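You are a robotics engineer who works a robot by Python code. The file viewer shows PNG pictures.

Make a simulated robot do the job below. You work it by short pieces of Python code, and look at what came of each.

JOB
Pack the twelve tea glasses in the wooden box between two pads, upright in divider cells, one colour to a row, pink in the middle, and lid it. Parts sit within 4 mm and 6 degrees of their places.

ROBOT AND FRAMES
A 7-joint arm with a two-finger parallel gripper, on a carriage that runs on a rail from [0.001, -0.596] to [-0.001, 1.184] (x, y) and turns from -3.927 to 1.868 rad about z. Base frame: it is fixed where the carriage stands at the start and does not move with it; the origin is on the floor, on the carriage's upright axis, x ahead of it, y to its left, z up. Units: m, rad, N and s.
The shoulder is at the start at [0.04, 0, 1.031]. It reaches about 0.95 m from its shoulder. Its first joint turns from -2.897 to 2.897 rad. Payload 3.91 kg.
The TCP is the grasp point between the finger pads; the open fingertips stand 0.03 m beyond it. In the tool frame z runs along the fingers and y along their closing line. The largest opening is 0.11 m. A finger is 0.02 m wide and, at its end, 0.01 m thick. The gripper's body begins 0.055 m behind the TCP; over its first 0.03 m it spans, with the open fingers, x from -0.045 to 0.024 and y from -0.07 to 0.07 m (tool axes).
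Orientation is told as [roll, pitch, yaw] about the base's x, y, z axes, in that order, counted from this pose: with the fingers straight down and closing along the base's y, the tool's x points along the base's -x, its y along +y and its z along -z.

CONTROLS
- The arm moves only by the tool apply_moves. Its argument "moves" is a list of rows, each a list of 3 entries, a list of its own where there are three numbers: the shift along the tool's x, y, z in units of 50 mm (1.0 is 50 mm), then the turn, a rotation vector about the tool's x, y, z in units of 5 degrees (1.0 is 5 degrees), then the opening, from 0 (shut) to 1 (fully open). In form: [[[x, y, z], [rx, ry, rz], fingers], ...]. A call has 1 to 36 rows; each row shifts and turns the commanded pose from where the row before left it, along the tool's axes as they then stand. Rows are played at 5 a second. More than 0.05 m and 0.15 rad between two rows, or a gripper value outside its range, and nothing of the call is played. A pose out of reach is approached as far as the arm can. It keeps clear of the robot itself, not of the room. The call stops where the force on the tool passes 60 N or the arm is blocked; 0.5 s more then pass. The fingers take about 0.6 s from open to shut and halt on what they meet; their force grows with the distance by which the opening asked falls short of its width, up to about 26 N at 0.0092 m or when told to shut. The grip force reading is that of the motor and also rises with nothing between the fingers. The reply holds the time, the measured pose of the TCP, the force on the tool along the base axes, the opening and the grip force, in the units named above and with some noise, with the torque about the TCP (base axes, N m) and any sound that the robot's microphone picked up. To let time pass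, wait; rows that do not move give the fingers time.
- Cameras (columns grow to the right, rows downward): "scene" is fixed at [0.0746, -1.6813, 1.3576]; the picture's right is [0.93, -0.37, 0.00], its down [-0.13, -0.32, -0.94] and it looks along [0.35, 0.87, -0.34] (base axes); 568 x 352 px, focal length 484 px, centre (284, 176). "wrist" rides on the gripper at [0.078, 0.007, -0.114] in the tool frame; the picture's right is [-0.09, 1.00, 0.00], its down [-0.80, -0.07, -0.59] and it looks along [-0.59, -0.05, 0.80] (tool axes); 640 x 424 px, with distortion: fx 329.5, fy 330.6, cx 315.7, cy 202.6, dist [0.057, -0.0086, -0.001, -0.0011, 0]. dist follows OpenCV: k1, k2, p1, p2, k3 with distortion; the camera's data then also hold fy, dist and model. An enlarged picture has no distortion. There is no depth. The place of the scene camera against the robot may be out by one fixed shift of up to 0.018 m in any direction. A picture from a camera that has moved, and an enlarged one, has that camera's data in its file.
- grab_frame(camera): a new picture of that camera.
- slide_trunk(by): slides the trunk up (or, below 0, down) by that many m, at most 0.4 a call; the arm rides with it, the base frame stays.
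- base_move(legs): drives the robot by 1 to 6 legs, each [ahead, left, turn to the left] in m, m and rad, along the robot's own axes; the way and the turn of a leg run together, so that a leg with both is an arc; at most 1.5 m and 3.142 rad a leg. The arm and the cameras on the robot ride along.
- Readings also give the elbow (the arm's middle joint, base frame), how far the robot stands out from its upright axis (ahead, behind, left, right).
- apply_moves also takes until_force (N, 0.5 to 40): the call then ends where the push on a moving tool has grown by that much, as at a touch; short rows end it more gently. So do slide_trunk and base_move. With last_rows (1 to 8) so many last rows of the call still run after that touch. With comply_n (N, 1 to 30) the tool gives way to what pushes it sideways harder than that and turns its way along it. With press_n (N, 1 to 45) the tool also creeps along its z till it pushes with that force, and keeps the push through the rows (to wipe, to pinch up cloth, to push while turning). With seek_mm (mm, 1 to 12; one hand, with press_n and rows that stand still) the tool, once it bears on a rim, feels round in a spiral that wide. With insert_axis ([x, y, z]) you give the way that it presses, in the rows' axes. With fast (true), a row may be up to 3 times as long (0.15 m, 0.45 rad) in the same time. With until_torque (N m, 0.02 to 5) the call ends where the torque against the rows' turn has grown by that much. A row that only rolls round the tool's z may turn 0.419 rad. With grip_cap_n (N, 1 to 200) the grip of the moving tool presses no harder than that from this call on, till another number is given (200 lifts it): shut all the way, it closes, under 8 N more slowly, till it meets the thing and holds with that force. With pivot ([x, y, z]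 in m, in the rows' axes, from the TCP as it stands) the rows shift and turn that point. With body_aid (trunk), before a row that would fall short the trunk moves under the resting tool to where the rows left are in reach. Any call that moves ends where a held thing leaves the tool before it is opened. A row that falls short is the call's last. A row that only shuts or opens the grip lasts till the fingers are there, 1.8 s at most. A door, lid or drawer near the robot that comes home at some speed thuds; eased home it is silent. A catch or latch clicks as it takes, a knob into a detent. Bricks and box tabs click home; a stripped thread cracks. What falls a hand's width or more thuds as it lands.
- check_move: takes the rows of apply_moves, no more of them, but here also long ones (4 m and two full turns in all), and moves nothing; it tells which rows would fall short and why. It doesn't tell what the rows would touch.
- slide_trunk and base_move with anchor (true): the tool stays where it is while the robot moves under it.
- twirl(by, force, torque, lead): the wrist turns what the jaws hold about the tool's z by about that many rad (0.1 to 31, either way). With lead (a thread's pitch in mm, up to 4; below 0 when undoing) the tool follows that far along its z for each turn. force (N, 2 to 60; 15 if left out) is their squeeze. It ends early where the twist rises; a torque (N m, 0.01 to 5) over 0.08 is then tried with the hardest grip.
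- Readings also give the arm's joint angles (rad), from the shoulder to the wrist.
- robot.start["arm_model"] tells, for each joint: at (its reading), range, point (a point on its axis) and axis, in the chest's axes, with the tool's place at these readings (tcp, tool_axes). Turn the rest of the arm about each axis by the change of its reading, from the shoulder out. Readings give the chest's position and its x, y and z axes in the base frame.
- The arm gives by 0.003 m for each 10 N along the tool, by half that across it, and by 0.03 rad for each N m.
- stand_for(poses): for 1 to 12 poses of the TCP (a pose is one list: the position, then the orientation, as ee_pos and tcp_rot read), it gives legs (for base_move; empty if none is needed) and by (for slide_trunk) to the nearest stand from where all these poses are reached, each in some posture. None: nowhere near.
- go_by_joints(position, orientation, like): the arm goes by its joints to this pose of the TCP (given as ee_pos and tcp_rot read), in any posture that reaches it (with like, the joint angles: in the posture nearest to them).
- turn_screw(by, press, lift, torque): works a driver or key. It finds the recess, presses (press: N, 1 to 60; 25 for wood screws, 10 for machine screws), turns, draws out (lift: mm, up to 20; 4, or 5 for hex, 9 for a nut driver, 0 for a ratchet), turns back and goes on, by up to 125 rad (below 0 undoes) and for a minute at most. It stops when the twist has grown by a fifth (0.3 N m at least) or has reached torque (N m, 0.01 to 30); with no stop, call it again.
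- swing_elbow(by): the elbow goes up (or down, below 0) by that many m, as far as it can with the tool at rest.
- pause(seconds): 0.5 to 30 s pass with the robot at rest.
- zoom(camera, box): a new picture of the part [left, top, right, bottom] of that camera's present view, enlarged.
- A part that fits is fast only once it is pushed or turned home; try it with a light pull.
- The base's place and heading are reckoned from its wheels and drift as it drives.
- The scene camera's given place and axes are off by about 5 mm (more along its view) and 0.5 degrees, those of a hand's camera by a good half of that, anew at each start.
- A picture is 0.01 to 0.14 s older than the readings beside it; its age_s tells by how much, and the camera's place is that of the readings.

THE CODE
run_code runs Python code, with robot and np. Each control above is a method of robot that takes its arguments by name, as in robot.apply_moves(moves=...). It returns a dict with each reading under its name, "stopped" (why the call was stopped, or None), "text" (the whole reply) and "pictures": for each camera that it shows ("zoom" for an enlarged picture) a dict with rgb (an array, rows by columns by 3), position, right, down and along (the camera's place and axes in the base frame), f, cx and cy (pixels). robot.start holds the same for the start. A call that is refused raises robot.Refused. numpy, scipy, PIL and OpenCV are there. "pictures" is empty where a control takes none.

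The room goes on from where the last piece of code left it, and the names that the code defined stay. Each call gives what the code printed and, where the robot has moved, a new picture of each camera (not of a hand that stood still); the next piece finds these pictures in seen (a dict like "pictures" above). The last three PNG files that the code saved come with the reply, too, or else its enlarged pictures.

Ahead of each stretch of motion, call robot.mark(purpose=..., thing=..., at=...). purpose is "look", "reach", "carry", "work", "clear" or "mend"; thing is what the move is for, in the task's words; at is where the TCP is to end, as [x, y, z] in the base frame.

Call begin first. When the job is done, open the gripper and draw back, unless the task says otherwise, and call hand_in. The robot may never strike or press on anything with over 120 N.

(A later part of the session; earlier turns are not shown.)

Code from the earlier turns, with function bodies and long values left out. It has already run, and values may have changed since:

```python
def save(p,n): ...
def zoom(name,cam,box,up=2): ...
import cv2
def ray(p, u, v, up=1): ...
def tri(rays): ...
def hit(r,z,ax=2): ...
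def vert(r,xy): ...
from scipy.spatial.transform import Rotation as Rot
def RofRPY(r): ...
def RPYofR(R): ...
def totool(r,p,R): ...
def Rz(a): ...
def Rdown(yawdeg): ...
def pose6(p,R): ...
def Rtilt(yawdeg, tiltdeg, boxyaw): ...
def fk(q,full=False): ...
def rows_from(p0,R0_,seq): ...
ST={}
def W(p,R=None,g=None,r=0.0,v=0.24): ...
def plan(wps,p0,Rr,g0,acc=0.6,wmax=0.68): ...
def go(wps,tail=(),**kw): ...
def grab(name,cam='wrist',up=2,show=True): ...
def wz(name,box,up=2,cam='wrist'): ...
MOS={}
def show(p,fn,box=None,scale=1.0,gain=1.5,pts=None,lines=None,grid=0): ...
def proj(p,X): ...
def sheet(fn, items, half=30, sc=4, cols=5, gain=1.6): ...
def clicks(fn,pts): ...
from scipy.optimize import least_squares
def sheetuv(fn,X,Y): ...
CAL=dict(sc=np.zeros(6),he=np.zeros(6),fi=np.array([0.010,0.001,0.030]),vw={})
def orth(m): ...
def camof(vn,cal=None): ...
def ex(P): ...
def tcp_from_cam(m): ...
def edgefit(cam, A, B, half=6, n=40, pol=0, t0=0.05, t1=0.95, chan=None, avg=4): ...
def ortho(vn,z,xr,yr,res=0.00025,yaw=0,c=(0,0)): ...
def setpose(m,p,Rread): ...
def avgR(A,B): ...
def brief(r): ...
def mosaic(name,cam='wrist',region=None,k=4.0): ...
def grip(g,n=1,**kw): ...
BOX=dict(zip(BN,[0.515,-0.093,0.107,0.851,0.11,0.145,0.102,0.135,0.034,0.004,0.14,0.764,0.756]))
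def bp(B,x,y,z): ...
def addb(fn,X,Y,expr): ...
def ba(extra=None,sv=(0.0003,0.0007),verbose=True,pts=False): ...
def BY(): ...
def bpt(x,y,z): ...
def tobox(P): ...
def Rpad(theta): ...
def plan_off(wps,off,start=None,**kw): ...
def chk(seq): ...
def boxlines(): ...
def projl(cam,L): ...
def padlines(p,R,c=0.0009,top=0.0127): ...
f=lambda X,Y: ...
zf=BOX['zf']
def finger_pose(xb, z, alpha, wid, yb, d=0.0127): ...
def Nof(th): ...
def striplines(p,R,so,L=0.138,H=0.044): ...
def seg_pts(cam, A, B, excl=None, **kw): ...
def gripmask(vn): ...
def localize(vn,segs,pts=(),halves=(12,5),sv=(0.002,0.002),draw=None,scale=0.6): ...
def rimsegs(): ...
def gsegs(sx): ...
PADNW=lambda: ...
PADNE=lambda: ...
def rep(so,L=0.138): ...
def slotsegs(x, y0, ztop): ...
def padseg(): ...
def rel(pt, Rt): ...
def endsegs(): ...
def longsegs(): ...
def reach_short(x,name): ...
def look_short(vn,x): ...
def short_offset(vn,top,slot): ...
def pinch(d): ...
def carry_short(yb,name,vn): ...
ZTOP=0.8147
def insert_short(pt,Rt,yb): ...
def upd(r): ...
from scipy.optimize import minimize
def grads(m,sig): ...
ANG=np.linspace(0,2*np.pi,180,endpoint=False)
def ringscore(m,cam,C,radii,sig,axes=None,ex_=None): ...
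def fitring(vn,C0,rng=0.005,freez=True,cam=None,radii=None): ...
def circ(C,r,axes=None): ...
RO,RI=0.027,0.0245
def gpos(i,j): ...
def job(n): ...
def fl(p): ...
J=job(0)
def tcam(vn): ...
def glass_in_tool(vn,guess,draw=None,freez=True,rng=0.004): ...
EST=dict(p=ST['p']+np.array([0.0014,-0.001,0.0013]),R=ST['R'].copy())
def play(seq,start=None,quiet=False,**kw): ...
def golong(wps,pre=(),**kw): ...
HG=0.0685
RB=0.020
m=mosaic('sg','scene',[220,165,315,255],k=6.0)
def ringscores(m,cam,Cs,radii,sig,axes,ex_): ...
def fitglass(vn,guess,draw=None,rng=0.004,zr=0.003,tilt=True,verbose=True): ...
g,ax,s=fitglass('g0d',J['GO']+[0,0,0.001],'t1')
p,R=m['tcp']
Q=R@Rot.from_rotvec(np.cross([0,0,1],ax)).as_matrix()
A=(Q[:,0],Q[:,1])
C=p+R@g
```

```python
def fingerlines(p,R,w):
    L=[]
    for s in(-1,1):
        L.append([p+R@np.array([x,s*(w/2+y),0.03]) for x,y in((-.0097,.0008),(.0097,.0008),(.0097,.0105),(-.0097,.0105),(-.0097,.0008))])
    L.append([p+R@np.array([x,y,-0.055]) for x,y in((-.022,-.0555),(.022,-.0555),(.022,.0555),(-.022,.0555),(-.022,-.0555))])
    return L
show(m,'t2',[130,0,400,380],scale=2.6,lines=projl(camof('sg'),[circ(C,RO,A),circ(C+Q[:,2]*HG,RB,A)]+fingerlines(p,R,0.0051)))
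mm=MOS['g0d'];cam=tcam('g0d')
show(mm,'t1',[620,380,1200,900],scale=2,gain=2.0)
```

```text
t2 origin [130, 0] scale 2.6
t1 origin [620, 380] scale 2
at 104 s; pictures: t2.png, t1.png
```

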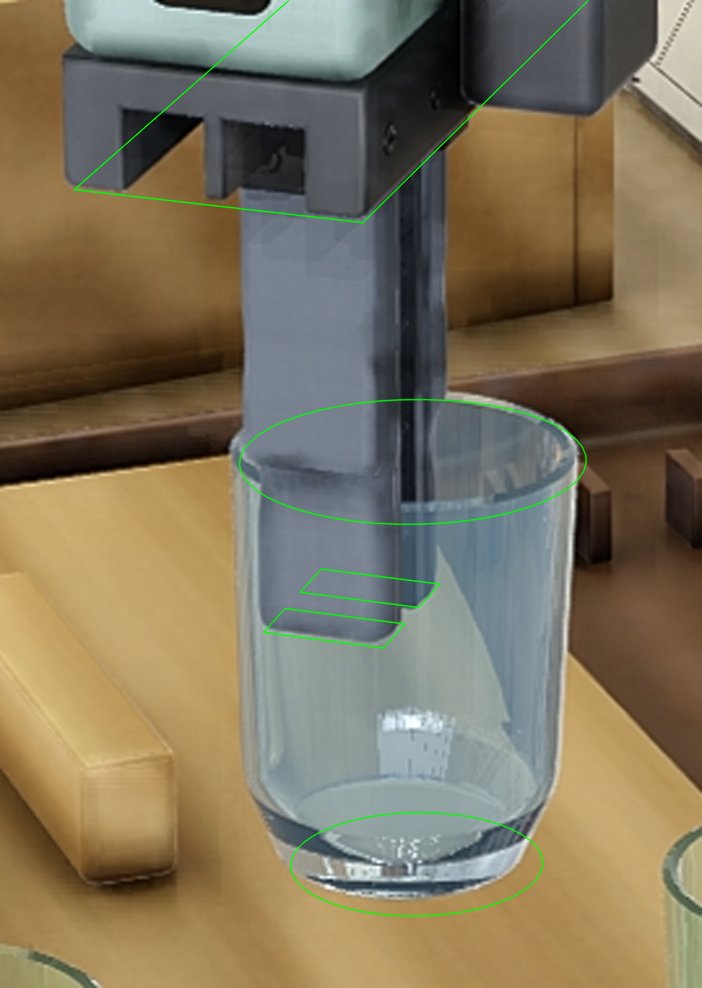

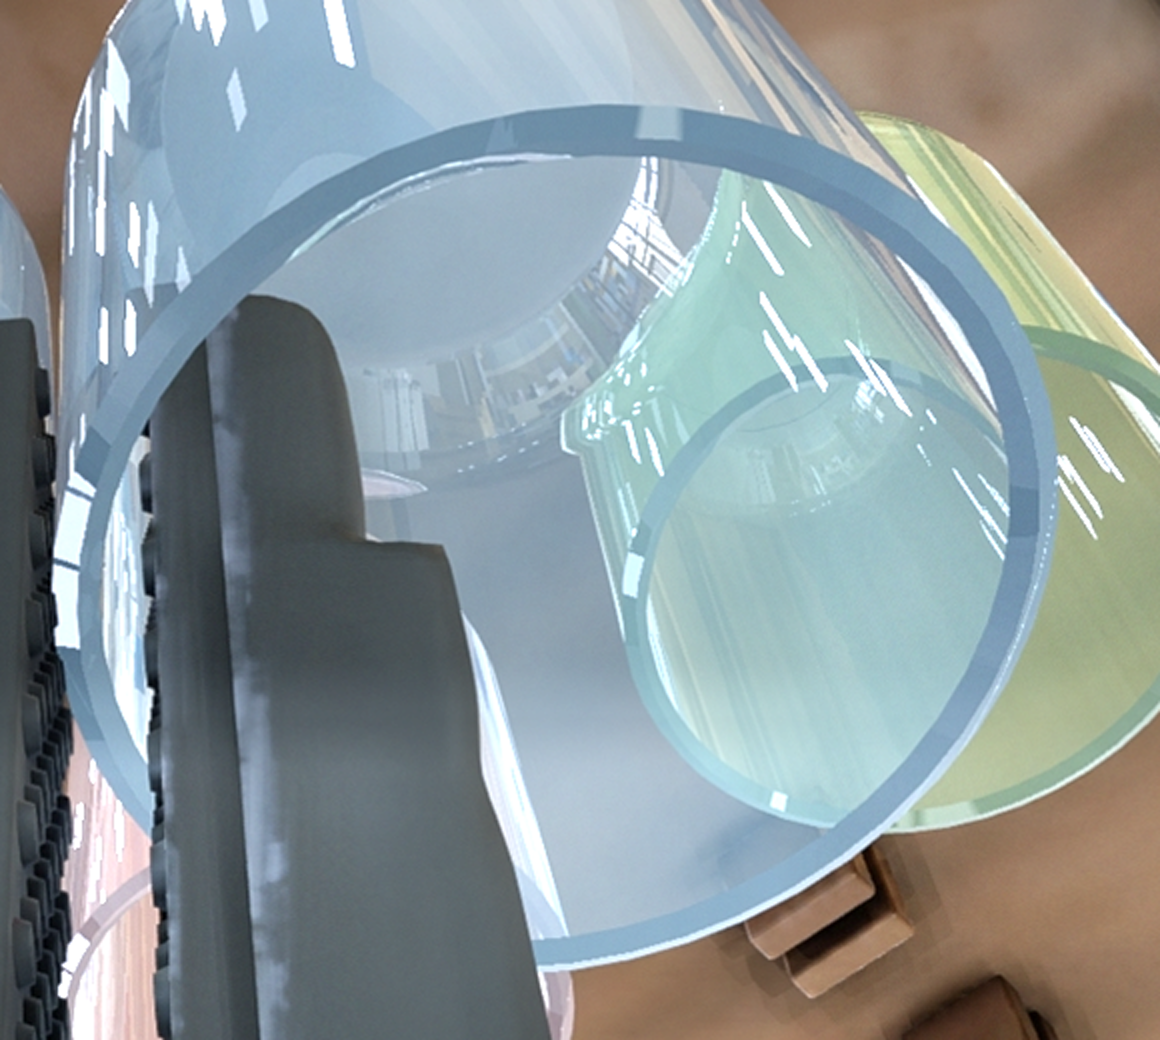

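```python
ZP=zf+0.0028
def gridsegs():
    S=[(bpt(x+d,-0.125,ZTOP),bpt(x+d,0.125,ZTOP),0) for x in(-0.0336,0.0336) for d in(-0.0015,0.0015)]
    S+=[(bpt(-0.095,y+d,ZTOP),bpt(0.095,y+d,ZTOP),0) for y in(-0.0665,0.0005,0.0675) for d in(-0.0015,0.0015)]
    return S
BO=np.array([-0.0007,0.023,0.0817])
P=bpt(*J['cell'],ZP)-J['R']@BO+[0.0005,0,0]
golong([W([P[0]*0.25+ST['p'][0]*0.75,P[1]*0.25+ST['p'][1]*0.75,0.955],J['R'],r=0.1),W([P[0],P[1],0.955],r=0.018),W(P+[0,0,0.015],v=0.1)])
m=mosaic('g0e')
pt,Rt=localize('g0e',rimsegs()+endsegs()+gridsegs(),sv=(0.002,0.003),halves=(16,8,4),draw='t1')
print('base in box',tobox(pt+Rt@BO),J['cell'])
g,ax,s=fitglass('g0e',[-0.0006,0.0244,0.0132],zr=0.0001)
```

```text
t 108.0 p [ 0.554  -0.0025  0.8631] cam-read [ 0.8 -0.9  0.5] rpy [ -0.2   -0.05 -38.78] F [-0.2, 0.1, -0.8] T [-0.04, 0.0, 0.03] w 0.0051 gf 15.5 stopped None
    joint angles: [-0.454, 1.0, 0.447, 1.152, -0.426, 1.082, 1.588]
    rows 20 err mm [-1.8  0.5 -3.7] deg [-0.18  0.09  0.12]
    meas-est [-1.8  0.5 -3.7]
g0e mosaic 2524 1138 15 1336.9
g0e corr [ 0.2  -0.22  0.69  6.74  3.06 -3.65] sd [0.15 0.05 0.12 1.05 2.26 0.68] res [(0.3, 1.1, 14), (-2.4, 1.8, 15), (-2.3, 1.3, 25), (0.1, 1.2, 25), (0.7, 1.1, 25), (0.9, 1.2, 25), (-1.6, 1.8, 22), (-1.2, 1.1, 22), (-0.2, 0.1, 17), (-0.7, 0.1, 17), (0.5, 0.4, 21), (-0.1, 0.5, 21), (3.7, 2.0, 18), (2.7, 1.5, 18)]
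t1 origin [0, 0] scale 0.6
base in box [0.0658 0.1014 0.7821] (0.0672, 0.1007)
g0e rim in tool [-1.  24.2 13.8] tilt [1.4 0.1] score 0.71 base in tool [-0.9 22.6 82.3]
at 108 s; pictures: scene, wrist, t1.png
```

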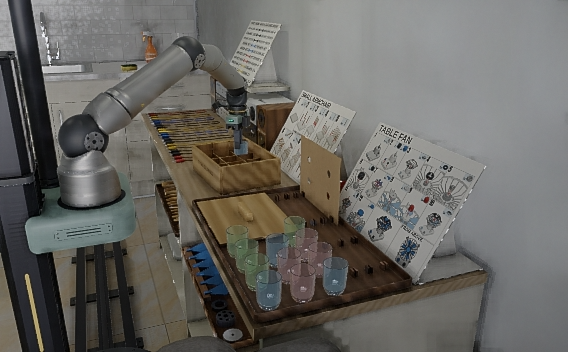

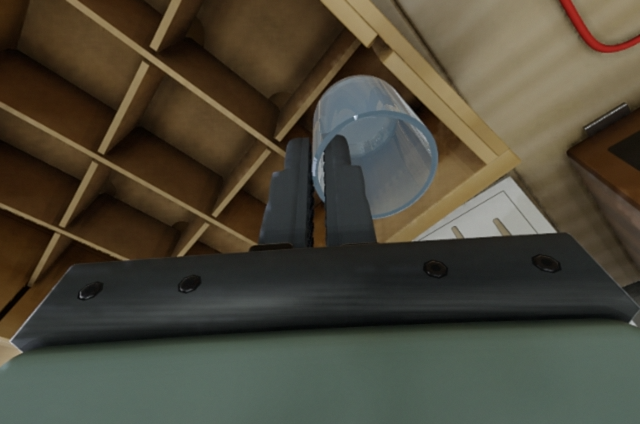

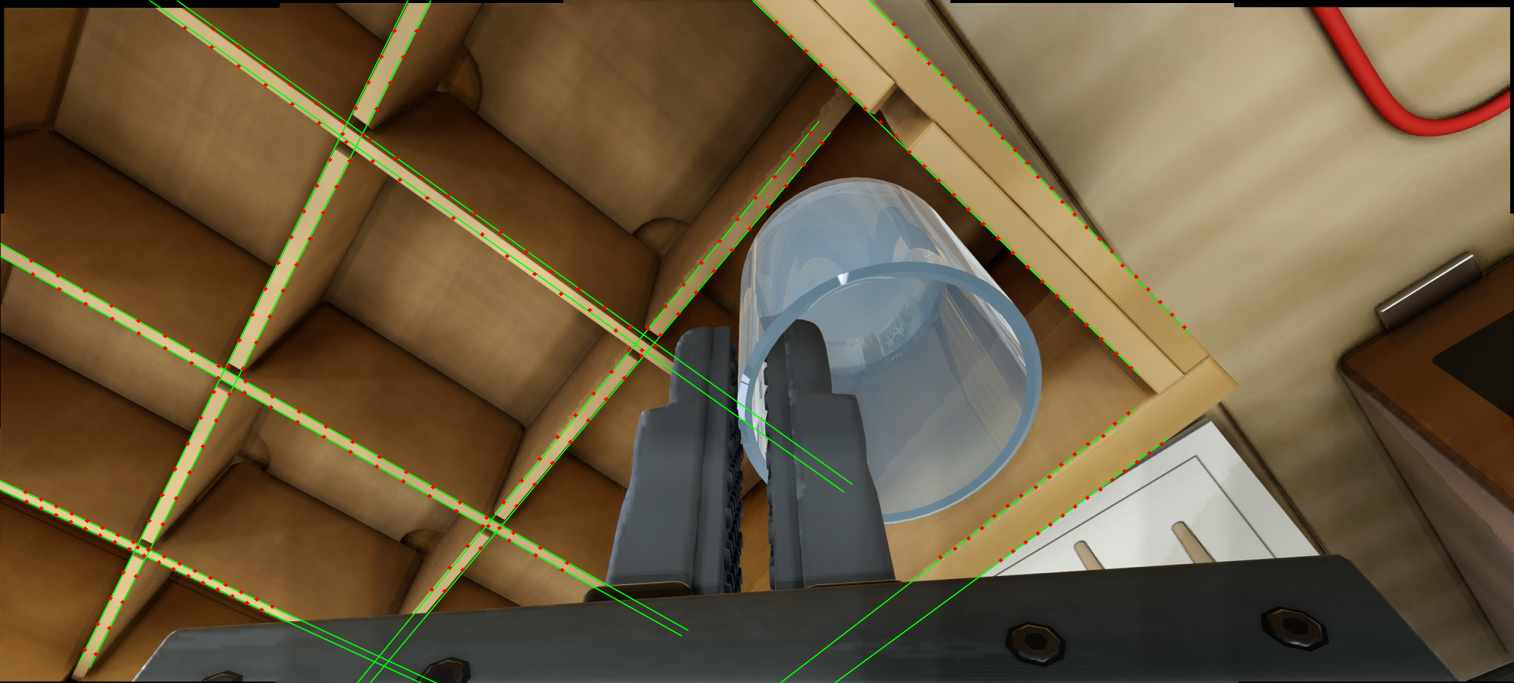

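```python
def setdown(pt,Rt,J,BO):
    rel(pt,Rt);P=bpt(*J['cell'],ZP)-J['R']@BO;h=pt[2]-P[2]
    return go([W(P+[0,0,max(0.003,h-0.006)],J['R'],v=0.025),W(P-[0,0,0.0012],v=0.015)],until_force=2.0)
setdown(pt,Rt,J,BO)
r=grip(0.17)
m=mosaic('g0f')
pt,Rt=localize('g0f',rimsegs()+endsegs()+gridsegs(),sv=(0.002,0.003),halves=(16,8,4))
g,ax,s=fitglass('g0f',[-0.0006,0.0244,0.0132],draw='t1',tilt=False)
print('rim in box',tobox(pt+Rt@g),J['cell'])
```

```text
t 109.2 p [ 0.5568 -0.0047  0.8528] cam-read [-0.2 -0.  -0.1] rpy [ -0.15  -0.51 -38.86] F [-0.7, -0.2, 0.5] T [0.0, 0.0, -0.05] w 0.0051 gf 15.4 stopped None
    joint angles: [-0.459, 1.014, 0.436, 1.157, -0.433, 1.058, 1.592]
    rows 4 err mm [ 1.6 -1.7  2.3] deg [-0.44 -0.3   0.04]
    meas-est [ 0.5 -1.6  0.4]
t 109.7 p [ 0.5567 -0.004   0.8508] cam-read [-0.4 -0.9  1.2] rpy [ -0.14  -0.53 -38.87] F [0.1, 0.1, -0.2] T [-0.01, 0.01, 0.02] w 0.019 gf 0.1 stopped None
    mean force: [0.07, -0.14, 0.18]
    joint angles: [-0.459, 1.014, 0.435, 1.157, -0.433, 1.056, 1.593]
    rows 1 err mm [-0.1  0.7 -2. ] deg [-0.01 -0.02 -0.01]
    meas-est [ 0.2 -0.4 -1.7]
g0f mosaic 2524 1138 15 1336.9
g0f corr [-0.71 -0.05  0.31  7.16  1.01 -2.46] sd [0.11 0.04 0.1  0.94 2.07 0.66] res [(-0.1, 1.2, 11), (-0.0, 1.0, 14), (-1.7, 1.2, 25), (0.9, 1.2, 25), (0.4, 1.2, 25), (0.8, 1.3, 25), (-2.5, 1.6, 17), (-1.2, 1.2, 15), (-0.1, 0.1, 15), (-0.7, 0.1, 15), (0.6, 0.4, 19), (-0.1, 0.5, 19), (2.5, 2.5, 19), (0.1, 2.4, 20)]
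g0f rim in tool [-1.1 21.9 13. ] tilt [-0.   0.1] score 0.99 base in tool [-1.1 21.9 81.5]
t1 origin [1087, 220] scale 0.9
rim in box [0.0674 0.0985 0.8381] (0.0672, 0.1007)
at 110 s; pictures: scene, wrist, t1.png
```

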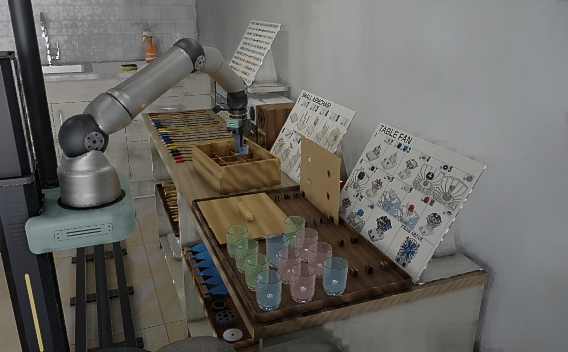

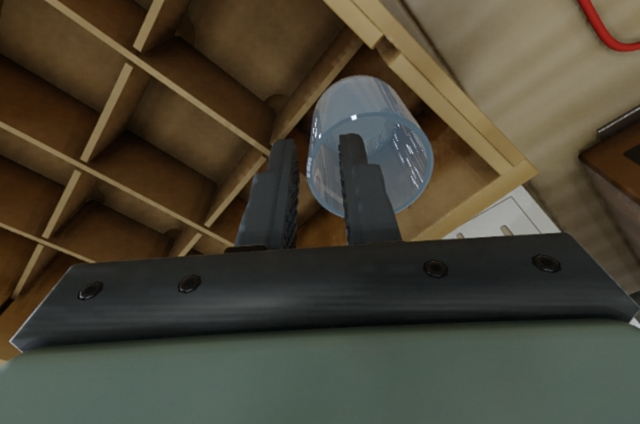

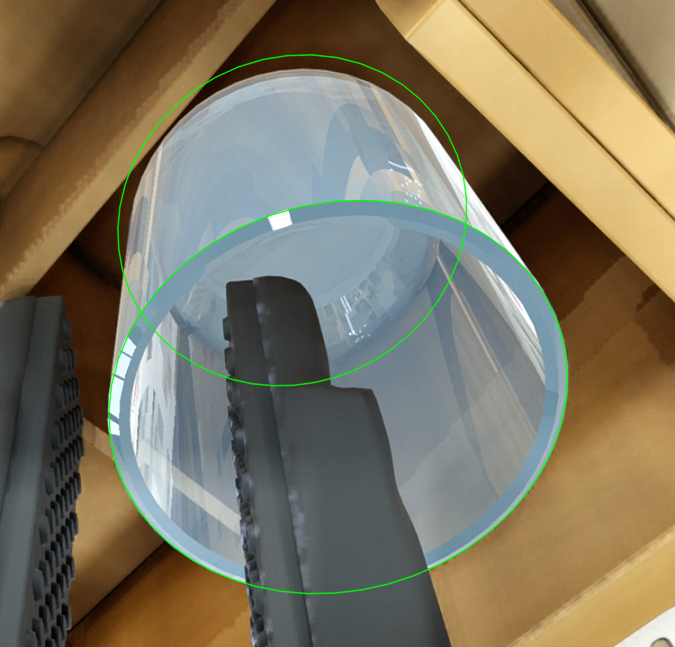

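```python
RES={0:tobox(pt+Rt@g)}
ALLSEG=lambda:rimsegs()+endsegs()+gridsegs()
def reach_glass(n):
    J=job(n);P=J['C']-J['R']@J['GO']
    robot.mark(purpose='reach',thing=J['name'],at=fl(P))
    p=EST['p']
    r=golong([W([p[0],p[1],0.912],r=0.025,v=0.15),W(P+[0,0,0.062],J['R'],0.2,r=0.028),W(P,v=0.08)])
    assert not r['stopped']
    vn='g%da'%n;mosaic(vn,region=[150,0,510,285])
    g,ax,s=fitglass(vn,ST['R'].T@(J['C']-ST['p']),tilt=False,zr=0.0015,rng=0.0032,draw='t1')
    assert s>0.75 and np.linalg.norm(g-J['GO'])<0.006,'check'
    return g
def take_glass(n,g):
    J=job(n);d=ST['R']@(g-J['GO'])
    if np.linalg.norm(d[:2])>0.001 or abs(d[2])>0.002:
        p=ST['p']+d*0.85;r=play([(p,J['R'],0.15),(p,J['R'],0.0)],quiet=True)
    else: r=grip(0.0,quiet=True)
    print('pinch w',r['gripper_width'],'gf',r['grip_force'],'F',r['contact_force'])
    assert 0.003<r['gripper_width']<0.007 and r['grip_force']>10,'grip'
    BO=np.array([-0.0005,J['sg']*0.0222,0.080])
    P=bpt(*J['cell'],ZP)-J['R']@BO+[0.0005,0,0]
    robot.mark(purpose='carry',thing=J['name'],at=fl(P))
    p=EST['p']
    r=golong([W([p[0],p[1],0.958],J['R'],r=0.04,v=0.18),W([P[0],P[1],0.958],r=0.022),W(P+[0,0,0.016],v=0.1)])
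    assert not r['stopped']
    vn='g%db'%n;mosaic(vn)
    pt,Rt=localize(vn,ALLSEG(),sv=(0.002,0.003),halves=(16,8,4),draw='t2',scale=0.5)
    g,ax,s=fitglass(vn,J['GO']+[0,0,0.001],zr=0.0025,rng=0.0028)
    print('base in box',tobox(pt+Rt@(g+HG*ax)),J['cell'])
    return pt,Rt,g,ax,s
def put_glass(n,pt,Rt,BO):
    J=job(n);r=setdown(pt,Rt,J,BO)
    robot.mark(purpose='clear',thing=J['name'],at=[float(ST['p'][0]),float(ST['p'][1]),0.91])
    grip(0.17,quiet=True)
    vn='g%dc'%n;mosaic(vn)
    pt,Rt=localize(vn,ALLSEG(),sv=(0.002,0.003),halves=(16,8,4))
    g,ax,s=fitglass(vn,[0,J['sg']*0.0228,BO[2]-HG],draw='t3',tilt=False,zr=0.0015,rng=0.0036)
    RES[n]=tobox(pt+Rt@g);print('PLACED',n,RES[n],'off mm',((RES[n][:2]-J['cell'])*1e3).round(1))
g=reach_glass(1)
pt,Rt,g,ax,s=take_glass(1,g)
```

```text
t 114.0 p [ 0.3758 -0.6357  0.8452] cam-read [-0.3 -1.1 -0.6] rpy [  0.14  -0.05 -38.74] F [-0.1, 0.8, 0.1] T [-0.01, 0.01, -0.01] w 0.0209 gf 0.1 stopped None
    joint angles: [0.874, 0.49, 0.347, 2.21, -0.34, 0.49, 0.405]
    rows 19 err mm [0.4 0.3 1.7] deg [ 0.08 -0.12  0.16]
    meas-est [0.4 0.3 1.7]
g1a mosaic 1435 1129 9 1325.4
g1a rim in tool [  0.  -25.2  12.4] tilt [0.1 0. ] score 0.95 base in tool [  0.  -25.2  80.9]
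t1 origin [70, 245] scale 0.9
pinch w 0.0048 gf 15.5 F [-1.0, 0.4, 2.9]
t 119.5 p [ 0.4711 -0.182   0.8655] cam-read [ 0.4 -1.  -0. ] rpy [  0.32   0.01 -38.77] F [-0.2, 0.5, -2.0] T [0.01, 0.01, -0.03] w 0.0048 gf 15.8 stopped None
    joint angles: [-0.072, 0.648, 0.553, 1.901, -0.49, 0.726, 1.578]
    rows 18 err mm [-0.9  0.5 -0.6] deg [ 0.26 -0.19  0.13]
    meas-est [-0.9  0.5 -0.6]
g1b mosaic 2524 1138 15 1336.9
g1b corr [ 1.04  0.1  -1.08  1.19 -2.28 -1.35] sd [0.06 0.14 0.12 1.99 1.33 0.7 ] res [(-0.4, 0.3, 7), (0.8, 2.1, 7), (1.0, 0.1, 25), (-2.0, 0.2, 25), (-2.1, 1.6, 12), (-0.2, 2.4, 14), (2.4, 1.3, 17), (2.5, 1.9, 18), (-0.9, 0.8, 23), (-0.4, 1.1, 23), (1.4, 0.2, 23), (1.1, 0.1, 23), (-0.4, 0.2, 25), (-0.6, 0.2, 25)]
t2 origin [0, 0] scale 0.5
g1b rim in tool [ -0.2 -24.3  14.7] tilt [-1.1 -0.3] score 0.66 base in tool [ -0.5 -22.9  83.2]
base in box [-0.0665 -0.1003  0.781 ] (-0.0672, -0.1007)
at 119 s; pictures: scene, wrist, t1.png, t2.png
```

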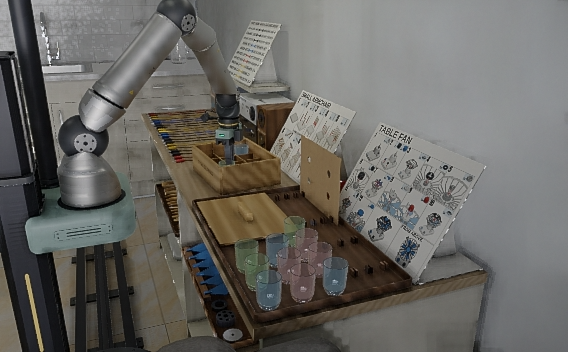

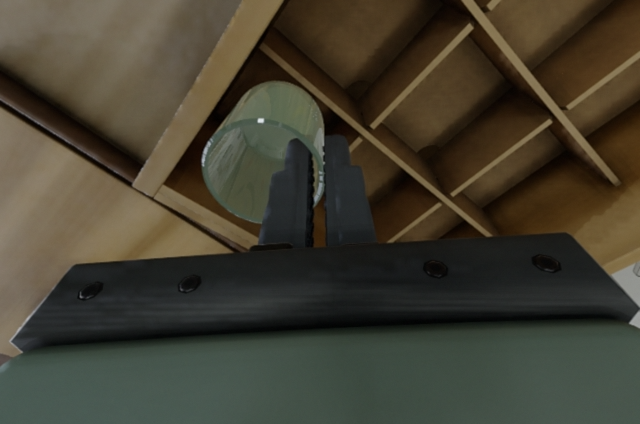

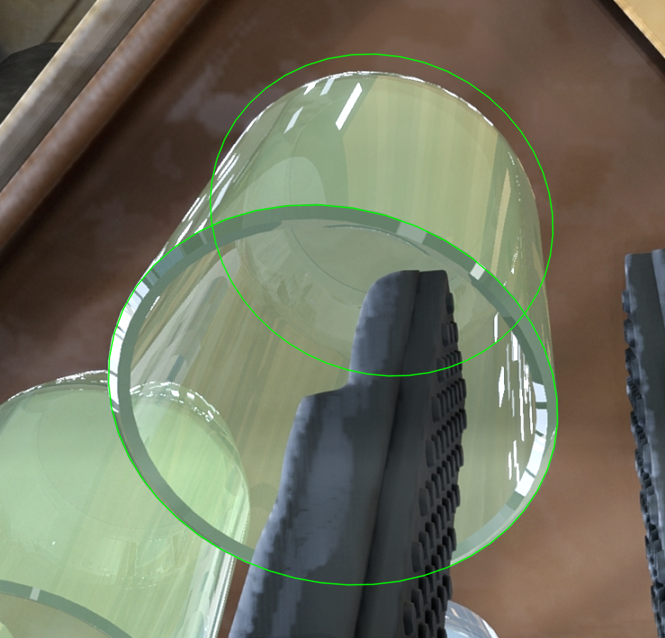

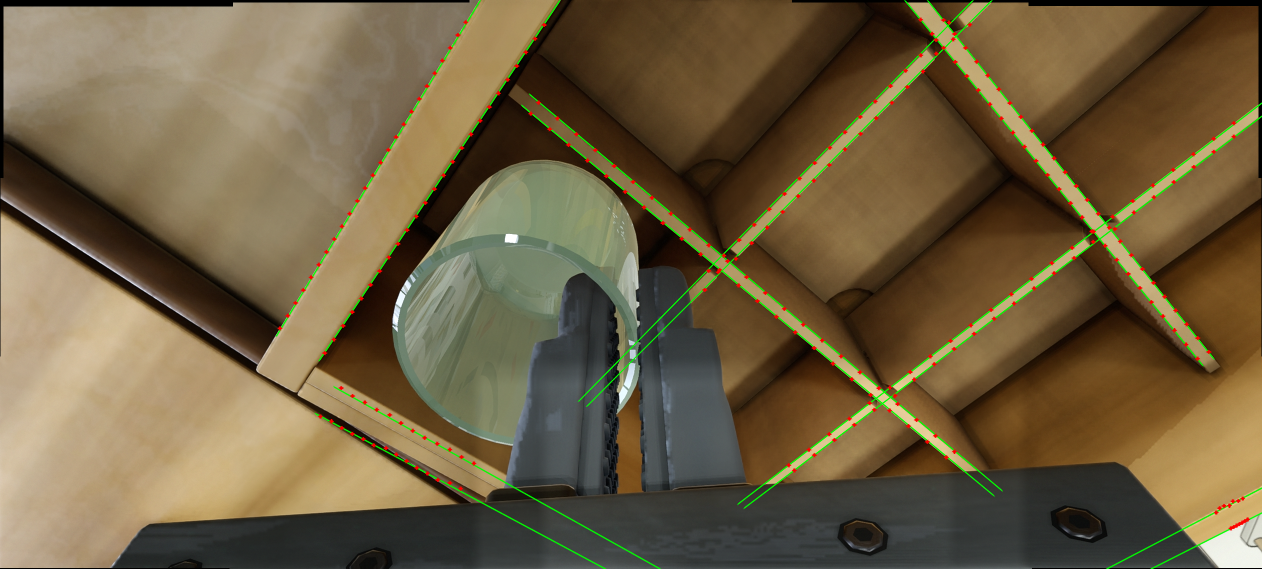

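```python
def baseof(n,g,ax):
    b=g+HG*ax;sg=job(n)['sg']
    return np.array([np.clip(b[0],-0.003,0.003),sg*np.clip(abs(b[1])-0.0007,0.0212,0.0232),b[2]-0.0009])
put_glass(1,pt,Rt,baseof(1,g,ax))
assert np.linalg.norm(RES[1][:2]-job(1)['cell'])<0.003
g=reach_glass(2)
pt,Rt,g,ax,s=take_glass(2,g)
```

```text
t 120.6 p [ 0.4719 -0.1828  0.8527] cam-read [-0.7 -0.4 -0.8] rpy [ -0.25  -0.03 -38.81] F [0.8, -0.1, -0.6] T [0.01, -0.03, 0.01] w 0.0048 gf 15.9 stopped None
    joint angles: [-0.091, 0.67, 0.532, 1.901, -0.506, 0.712, 1.592]
    rows 4 err mm [ 0.3 -0.4  1.6] deg [-0.21  0.14  0.09]
    meas-est [0.7 0.1 0.1]
g1c mosaic 2524 1138 15 1336.9
g1c corr [ 0.08  1.01  0.34 -4.7   4.62  1.07] sd [0.05 0.17 0.11 2.94 1.79 0.76] res [(1.2, 0.3, 25), (-3.5, 1.5, 25), (-2.0, 0.3, 11), (-1.7, 0.7, 12), (2.3, 1.9, 20), (2.6, 1.6, 20), (-1.9, 1.5, 21), (-0.9, 1.5, 20), (3.8, 0.5, 16), (3.3, 1.4, 20), (-0.4, 0.1, 25), (-0.7, 0.1, 25)]
g1c rim in tool [  0.2 -21.5  14.1] tilt [ 0. -0.] score 0.98 base in tool [  0.2 -21.5  82.6]
t3 origin [686, 239] scale 0.9
PLACED 1 [-0.0668 -0.0992  0.8392] off mm [0.4 1.5]
t 125.1 p [ 0.5282 -0.6726  0.8435] cam-read [ 0.  -0.7  0.1] rpy [ 0.12  0.06 50.88] F [-0.7, -0.9, 0.3] T [-0.01, 0.02, 0.02] w 0.0211 gf 0.0 stopped None
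    joint angles: [1.035, 0.913, 0.824, 1.679, -0.812, 0.929, -0.784]
    rows 17 err mm [-1.  -1.8 -0. ] deg [ 0.03  0.13 -0.22]
    meas-est [-1.  -1.8 -0. ]
g2a mosaic 1435 1129 9 1325.4
g2a rim in tool [-1.2 24.4 11.2] tilt [-0.  0.] score 1.05 base in tool [-1.2 24.4 79.7]
t1 origin [528, 221] scale 0.9
pinch w 0.0053 gf 15.9 F [-1.3, -0.2, 3.0]
t 131.4 p [ 0.4548 -0.0158  0.8671] cam-read [-0.1 -2.  -0.9] rpy [-0.19 -0.14 51.29] F [0.3, 0.0, -1.0] T [-0.03, -0.05, -0.03] w 0.0052 gf 16.0 stopped None
    joint angles: [-0.25, 0.916, 0.819, 1.567, -0.763, 0.998, 0.398]
    rows 22 err mm [ 0.7 -1.7  1.1] deg [-0.01 -0.23  0.19]
    meas-est [ 0.7 -1.7  1.1]
g2b mosaic 2524 1138 15 1336.9
g2b corr [ 0.23 -0.57  0.53 -2.14  8.88 -3.78] sd [0.05 0.16 0.12 2.34 1.11 0.79] res [(-0.1, 0.2, 25), (-2.4, 2.0, 22), (-0.7, 1.2, 25), (-2.6, 2.5, 25), (-0.4, 0.8, 14), (1.3, 0.9, 15), (1.8, 0.5, 18), (2.3, 1.6, 18), (-0.1, 0.7, 21), (-0.0, 0.7, 21), (-0.9, 1.2, 25), (0.3, 2.0, 25), (-0.6, 2.2, 23), (1.2, 1.2, 23)]
t2 origin [0, 0] scale 0.5
g2b rim in tool [-0.7 24.2 12.5] tilt [ 1.6 -0.2] score 0.7 base in tool [-0.9 22.3 81. ]
base in box [-0.0662  0.0985  0.7867] (-0.0672, 0.1007)
at 131 s; pictures: scene, wrist, t3.png, t1.png, t2.png
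```

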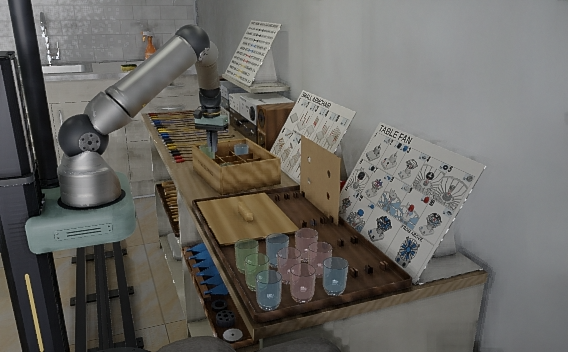

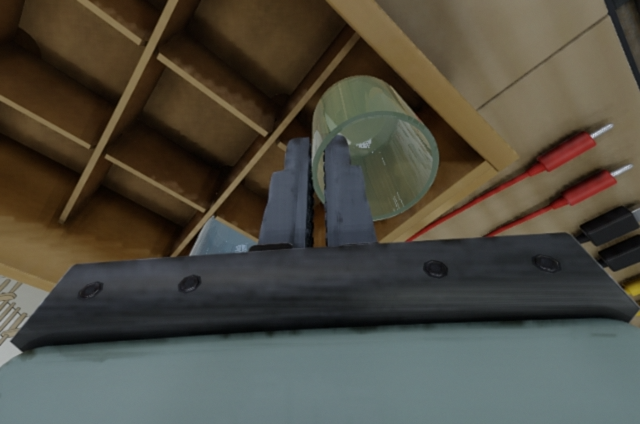

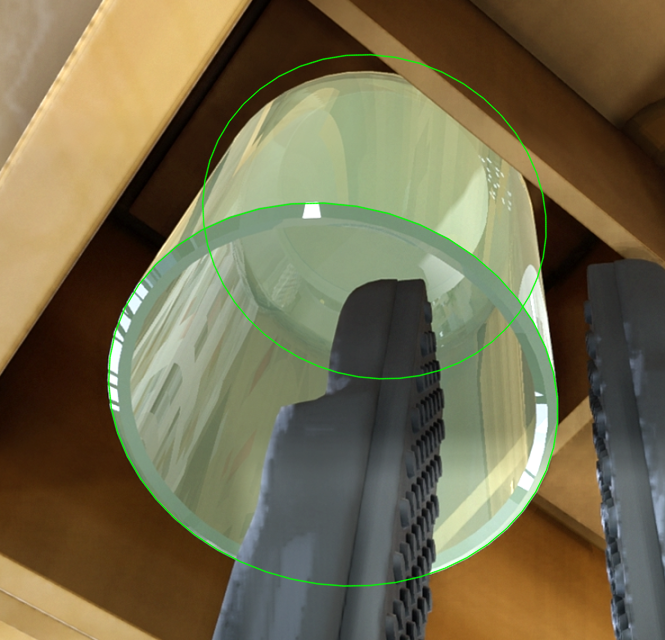

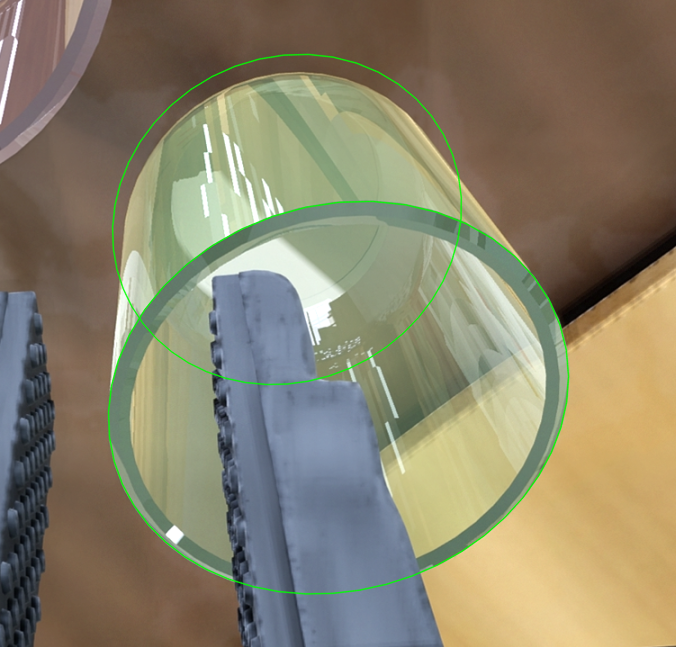

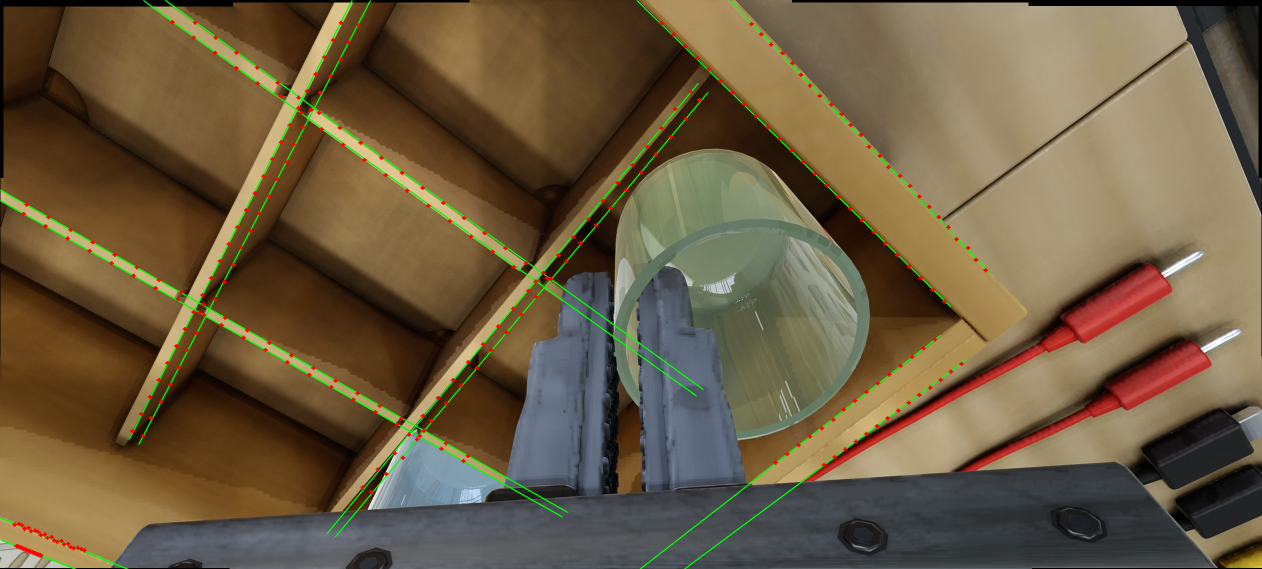

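```python
def boxmodel():
    B=BOX;S=[];ex_,ey=Rz(B['yaw'])[:,0],Rz(B['yaw'])[:,1]
    for x in(-0.0336,0.0336):
        for d in(-1,1): S.append((bpt(x+d*0.0015,-0.128,ZTOP),bpt(x+d*0.0015,0.128,ZTOP),-d*ex_))
    for y in(-0.0668,0.0002,0.0671):
        for d in(-1,1): S.append((bpt(-0.096,y+d*0.0015,ZTOP),bpt(0.096,y+d*0.0015,ZTOP),-d*ey))
    for d in(-1,1):
        S.append((bpt(d*B['iw'],-0.13,B['zr']),bpt(d*B['iw'],0.13,B['zr']),d*ex_));S.append((bpt(-0.097,d*B['il'],B['zr']),bpt(0.097,d*B['il'],B['zr']),d*ey))
        S.append((bpt(d*B['ow'],-0.14,B['zr']),bpt(d*B['ow'],0.14,B['zr']),None));S.append((bpt(-0.105,d*B['ol'],B['zr']),bpt(0.105,d*B['ol'],B['zr']),None))
    return S
def locbox(vn,draw=None,scale=0.5,S=None):
    m=MOS[vn];S=S or boxmodel();cam=tcam(vn);ex_=gripmask(vn);gx,gy=grads(m,3);gx=gx.mean(2);gy=gy.mean(2);h,w_=gx.shape
    P=[];N=[];POL=[];segs=[]
    for A,B_,inw in S:
        X=np.linspace(A,B_,60);uv=proj(cam,X);ok=((X-cam['position'])@cam['along']>0.03)&(uv[:,0]>60)&(uv[:,0]<w_-60)&(uv[:,1]>60)&(uv[:,1]<h-60)
        ok&=~ex_(uv)
        if ok.sum()<4: continue
        X=X[ok];uv=uv[ok];d=uv[-1]-uv[0];d/=np.linalg.norm(d);n=np.array([-d[1],d[0]])
        pol=0 if inw is None else int(np.sign((proj(cam,X[0]+inw*0.001)[0]-uv[0])@n))
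        P.append(X);N+=[n]*len(X);POL+=[pol]*len(X);segs.append((A,B_,pol))
    P=np.concatenate(P);N=np.array(N);POL=np.array(POL);best=[]
    gg=np.arange(-0.006,0.00601,0.0005)
    for dz in (-0.002,-0.001,0,0.001,0.002):
        T=np.array([[a,b,dz] for a in gg for b in gg]);uv=proj(cam,(P[None]-T[:,None]).reshape(-1,3)).reshape(len(T),-1,2).astype(np.float32)-0.5
        g=cv2.remap(gx,uv[...,0],uv[...,1],cv2.INTER_LINEAR)*N[:,0]+cv2.remap(gy,uv[...,0],uv[...,1],cv2.INTER_LINEAR)*N[:,1]
        g=np.where(POL==0,np.abs(g),g*POL);s=(g/(np.abs(g)+0.15)).mean(1);i=np.argmax(s);best.append((s[i],T[i]))
    s,T=max(best,key=lambda b:b[0])
    return localize(vn,segs,sv=(0.002,0.003),halves=(7,4),draw=draw,scale=scale,init=np.r_[T,0,0,0],brief_=s)
def localize(vn,segs,pts=(),halves=(12,5),sv=(0.002,0.002),draw=None,scale=0.6,init=None,brief_=None):
    CAL['vw'][vn]=np.zeros(6) if init is None else init;ex_=gripmask(vn)
    for half in halves:
        cam=camof(vn);data=[]
        for A,B_,pol in segs:
            E=seg_pts(cam,A,B_,ex_,half=half,pol=pol,n=25)
            if len(E)>2: data.append((A,B_,E,min(1,np.linalg.norm(E[-1]-E[0])/600)**0.5))
        def res(x,det=False):
            c=camof(vn,dict(CAL,vw={vn:x}));out=[]
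            for A,B_,E,wt in data:
                n=np.cross(A-c['position'],B_-c['position']);n=np.array([n@c['right'],n@c['down'],n@c['along']]);n/=np.linalg.norm(n[:2])
                out.append(wt*((E[:,0]-c['cx'])*n[0]+(E[:,1]-c['cy'])*n[1]+c['f']*n[2])/5.0)
            for X,uv in pts: out.append((proj(c,X)[0]-uv)/1.5)
            if det: return out
            return np.concatenate(out+[x[:3]/sv[0],x[3:]/sv[1]])
        s=least_squares(res,CAL['vw'][vn],x_scale=1e-3,loss='soft_l1',f_scale=1.0);CAL['vw'][vn]=s.x
    print(vn,'corr',(s.x*1e3).round(1),'rms px',round(float(np.sqrt(np.mean(np.concatenate(res(s.x,True))**2))*5),1),'score',None if brief_ is None else round(float(brief_),2))
    if draw: show(MOS[vn],draw,scale=scale,pts=np.concatenate([d[2] for d in data]),lines=projl(camof(vn),[[A,B_] for A,B_,_ in segs]))
    p,R=MOS[vn]['tcp'];return p+s.x[:3],Rot.from_rotvec(s.x[3:]).as_matrix()@R
for vn,gg_ in (('g0f',[-0.0011,0.0219,0.013]),('g1c',[0.0002,-0.0215,0.0141])):
    a,b=locbox(vn);print(tobox(a+b@np.array(gg_)))
pt,Rt=locbox('g2b','t2');print(tobox(pt+Rt@baseof(2,g,ax)))
```

```text
g0f corr [-0.7  0.1  0.3  4.8  0.4 -2.8] rms px 1.7 score 0.57
[0.0674 0.0985 0.8381]
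g1c corr [ 0.1  0.7 -1.   0.8 -2.6 -0. ] rms px 1.7 score 0.6
[-0.0667 -0.0994  0.8376]
g2b corr [ 0.1  1.7 -1.5 -1.7 -1.4 -0.9] rms px 1.9 score 0.64
t2 origin [0, 0] scale 0.5
[-0.0648  0.1002  0.7854]
at 131 s; pictures: t2.png
```

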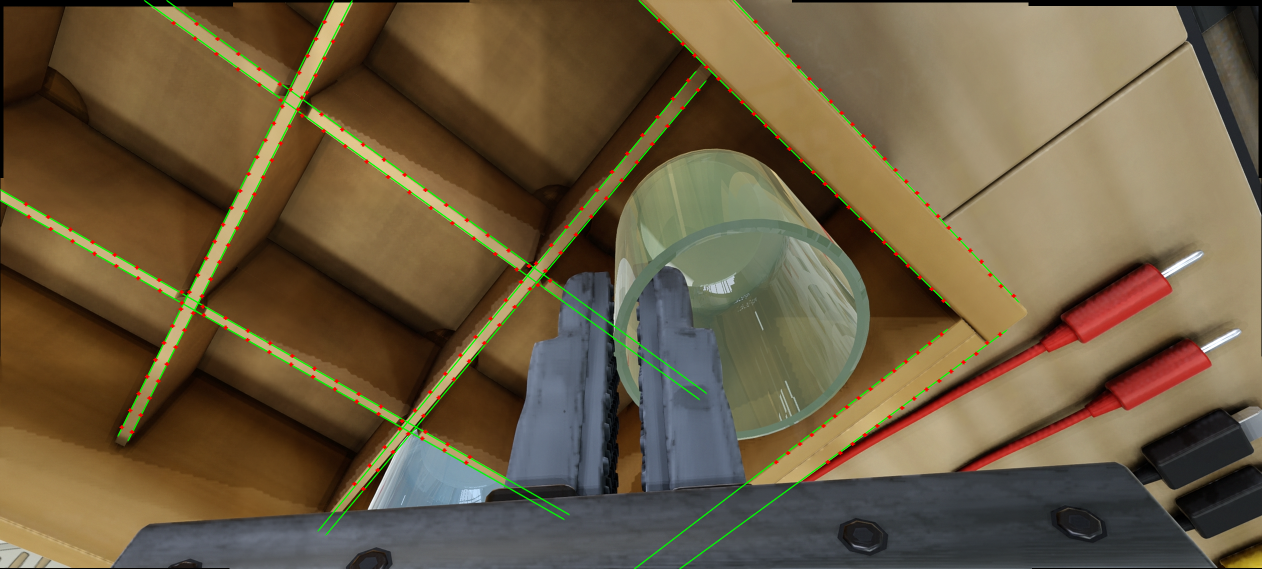

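```python
def take_glass(n,g):
    J=job(n);d=ST['R']@(g-J['GO'])
    if np.linalg.norm(d[:2])>0.001 or abs(d[2])>0.002:
        p=ST['p']+d*0.85;r=play([(p,J['R'],0.15),(p,J['R'],0.0)],quiet=True)
    else: r=grip(0.0,quiet=True)
    print('pinch w',r['gripper_width'],'gf',r['grip_force'],'F',r['contact_force'])
    assert 0.003<r['gripper_width']<0.007 and r['grip_force']>10,'grip'
    BO=np.array([-0.0005,J['sg']*0.0217,0.080])
    P=bpt(*J['cell'],ZP)-J['R']@BO+[0.0003,0,0]
    robot.mark(purpose='carry',thing=J['name'],at=fl(P))
    p=EST['p']
    r=golong([W([p[0],p[1],0.958],J['R'],r=0.04,v=0.18),W([P[0],P[1],0.958],r=0.022),W(P+[0,0,0.016],v=0.1)])
    assert not r['stopped']
    vn='g%db'%n;mosaic(vn)
    pt,Rt=locbox(vn,draw='t2')
    g,ax,s=fitglass(vn,J['GO']+[0,0,0.001],zr=0.0025,rng=0.0028)
    print('base in box',tobox(pt+Rt@baseof(n,g,ax)),J['cell'])
    return pt,Rt,g,ax,s
def baseof(n,g,ax):
    b=g+HG*ax;sg=job(n)['sg']
    return np.array([np.clip(b[0],-0.003,0.003),sg*np.clip(abs(b[1])-0.0010,0.0212,0.0228),b[2]-0.0008])
def put_glass(n,pt,Rt,BO):
    J=job(n);r=setdown(pt,Rt,J,BO)
    robot.mark(purpose='clear',thing=J['name'],at=[float(ST['p'][0]),float(ST['p'][1]),0.91])
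    grip(0.17,quiet=True)
    vn='g%dc'%n;mosaic(vn)
    pt,Rt=locbox(vn)
    g,ax,s=fitglass(vn,[BO[0],BO[1],BO[2]-HG],tilt=False,zr=0.0015,rng=0.0036)
    RES[n]=tobox(pt+Rt@g);print('PLACED',n,RES[n],'off mm',((RES[n][:2]-J['cell'])*1e3).round(1))
    m=MOS[vn];show(m,'t3',scale=0.5,lines=projl(camof(vn),[[a,b] for a,b,_ in boxmodel()]+[circ(pt+Rt@g,RO)]))
    for v in [v for v in MOS if v.startswith('g') and v!=vn]:
        for key in [q for q in MOS[v] if q.startswith('G')]: del MOS[v][key]
    assert np.linalg.norm(RES[n][:2]-J['cell'])<0.003 and s>0.75,'look'
def cycle(n):
    global pt,Rt,g,ax,s
    put_glass(n,pt,Rt,baseof(n,g,ax))
    g=reach_glass(n+1)
    pt,Rt,g,ax,s=take_glass(n+1,g)
cycle(2)
```

```text
t 133.2 p [ 0.4525 -0.0149  0.8507] cam-read [-0.3 -0.3  0. ] rpy [ 0.37 -0.02 50.79] F [0.5, 0.4, -0.9] T [0.0, 0.01, -0.01] w 0.0052 gf 15.7 stopped stopped in row 5: the force on the tool changed by as much as was asked; the commanded pose now lies on the row's line, as far along as the tool got
    joint angles: [-0.262, 0.939, 0.801, 1.573, -0.77, 0.972, 0.415]
    stopped in row 5: the force on the tool changed by as much as was asked; the commanded pose now lies on the row's line, as far along as the tool got
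    rows 5 err mm [-0.1 -1.   1.7] deg [ 0.25  0.27 -0.31]
    meas-est [ 0.5 -0.5  0. ]
g2c mosaic 2524 1138 15 1336.9
g2c corr [-0.3  1.8 -1.1 -2.4 -1.4 -1.6] rms px 1.7 score 0.61
g2c rim in tool [-0.5 21.8 12.3] tilt [0.1 0.1] score 1.03 base in tool [-0.5 21.8 80.8]
PLACED 2 [-0.0683  0.1018  0.8374] off mm [-1.1  1.1]
t3 origin [0, 0] scale 0.5
t 138.1 p [ 0.3801 -0.7466  0.843 ] cam-read [ 0.9 -1.4  0.8] rpy [ 0.23  0.28 50.97] F [-0.9, -0.4, 0.1] T [-0.05, 0.01, -0.02] w 0.0224 gf 0.1 stopped None
    joint angles: [1.403, 0.777, 0.829, 1.965, -0.829, 0.787, -0.981]
    rows 21 err mm [ 1.  -0.7 -0.5] deg [-0.07  0.35 -0.13]
    meas-est [ 1.  -0.7 -0.5]
g3a mosaic 1435 1129 9 1325.4
g3a rim in tool [ 0.3 25.5 10.8] tilt [0.2 0.1] score 1.03 base in tool [ 0.3 25.5 79.3]
t1 origin [537, 209] scale 0.9
pinch w 0.0052 gf 26.8 F [0.4, 1.8, 3.9]
t 144.2 p [ 0.4581 -0.0802  0.8642] cam-read [ 0.1 -0.7 -0.1] rpy [-0.19 -0.18 50.99] F [0.5, 0.7, -1.6] T [-0.01, 0.0, -0.01] w 0.0051 gf 15.7 stopped None
    joint angles: [-0.11, 0.843, 0.822, 1.731, -0.764, 0.918, 0.361]
    rows 22 err mm [-2.6  0.4 -1.8] deg [ 0.02 -0.26 -0.11]
    meas-est [-2.6  0.4 -1.8]
g3b mosaic 2524 1138 15 1336.9
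g3b corr [ 0.2  1.6 -1.5  0.4 -2.9 -0.5] rms px 1.2 score 0.67
t2 origin [0, 0] scale 0.5
g3b rim in tool [-0.6 24.2 12.4] tilt [ 1.8 -0.2] score 0.65 base in tool [-0.8 22.  80.9]
base in box [-0.0679  0.0356  0.7824] (-0.0672, 0.0335)
at 144 s; pictures: scene, wrist, t3.png, t1.png, t2.png
```

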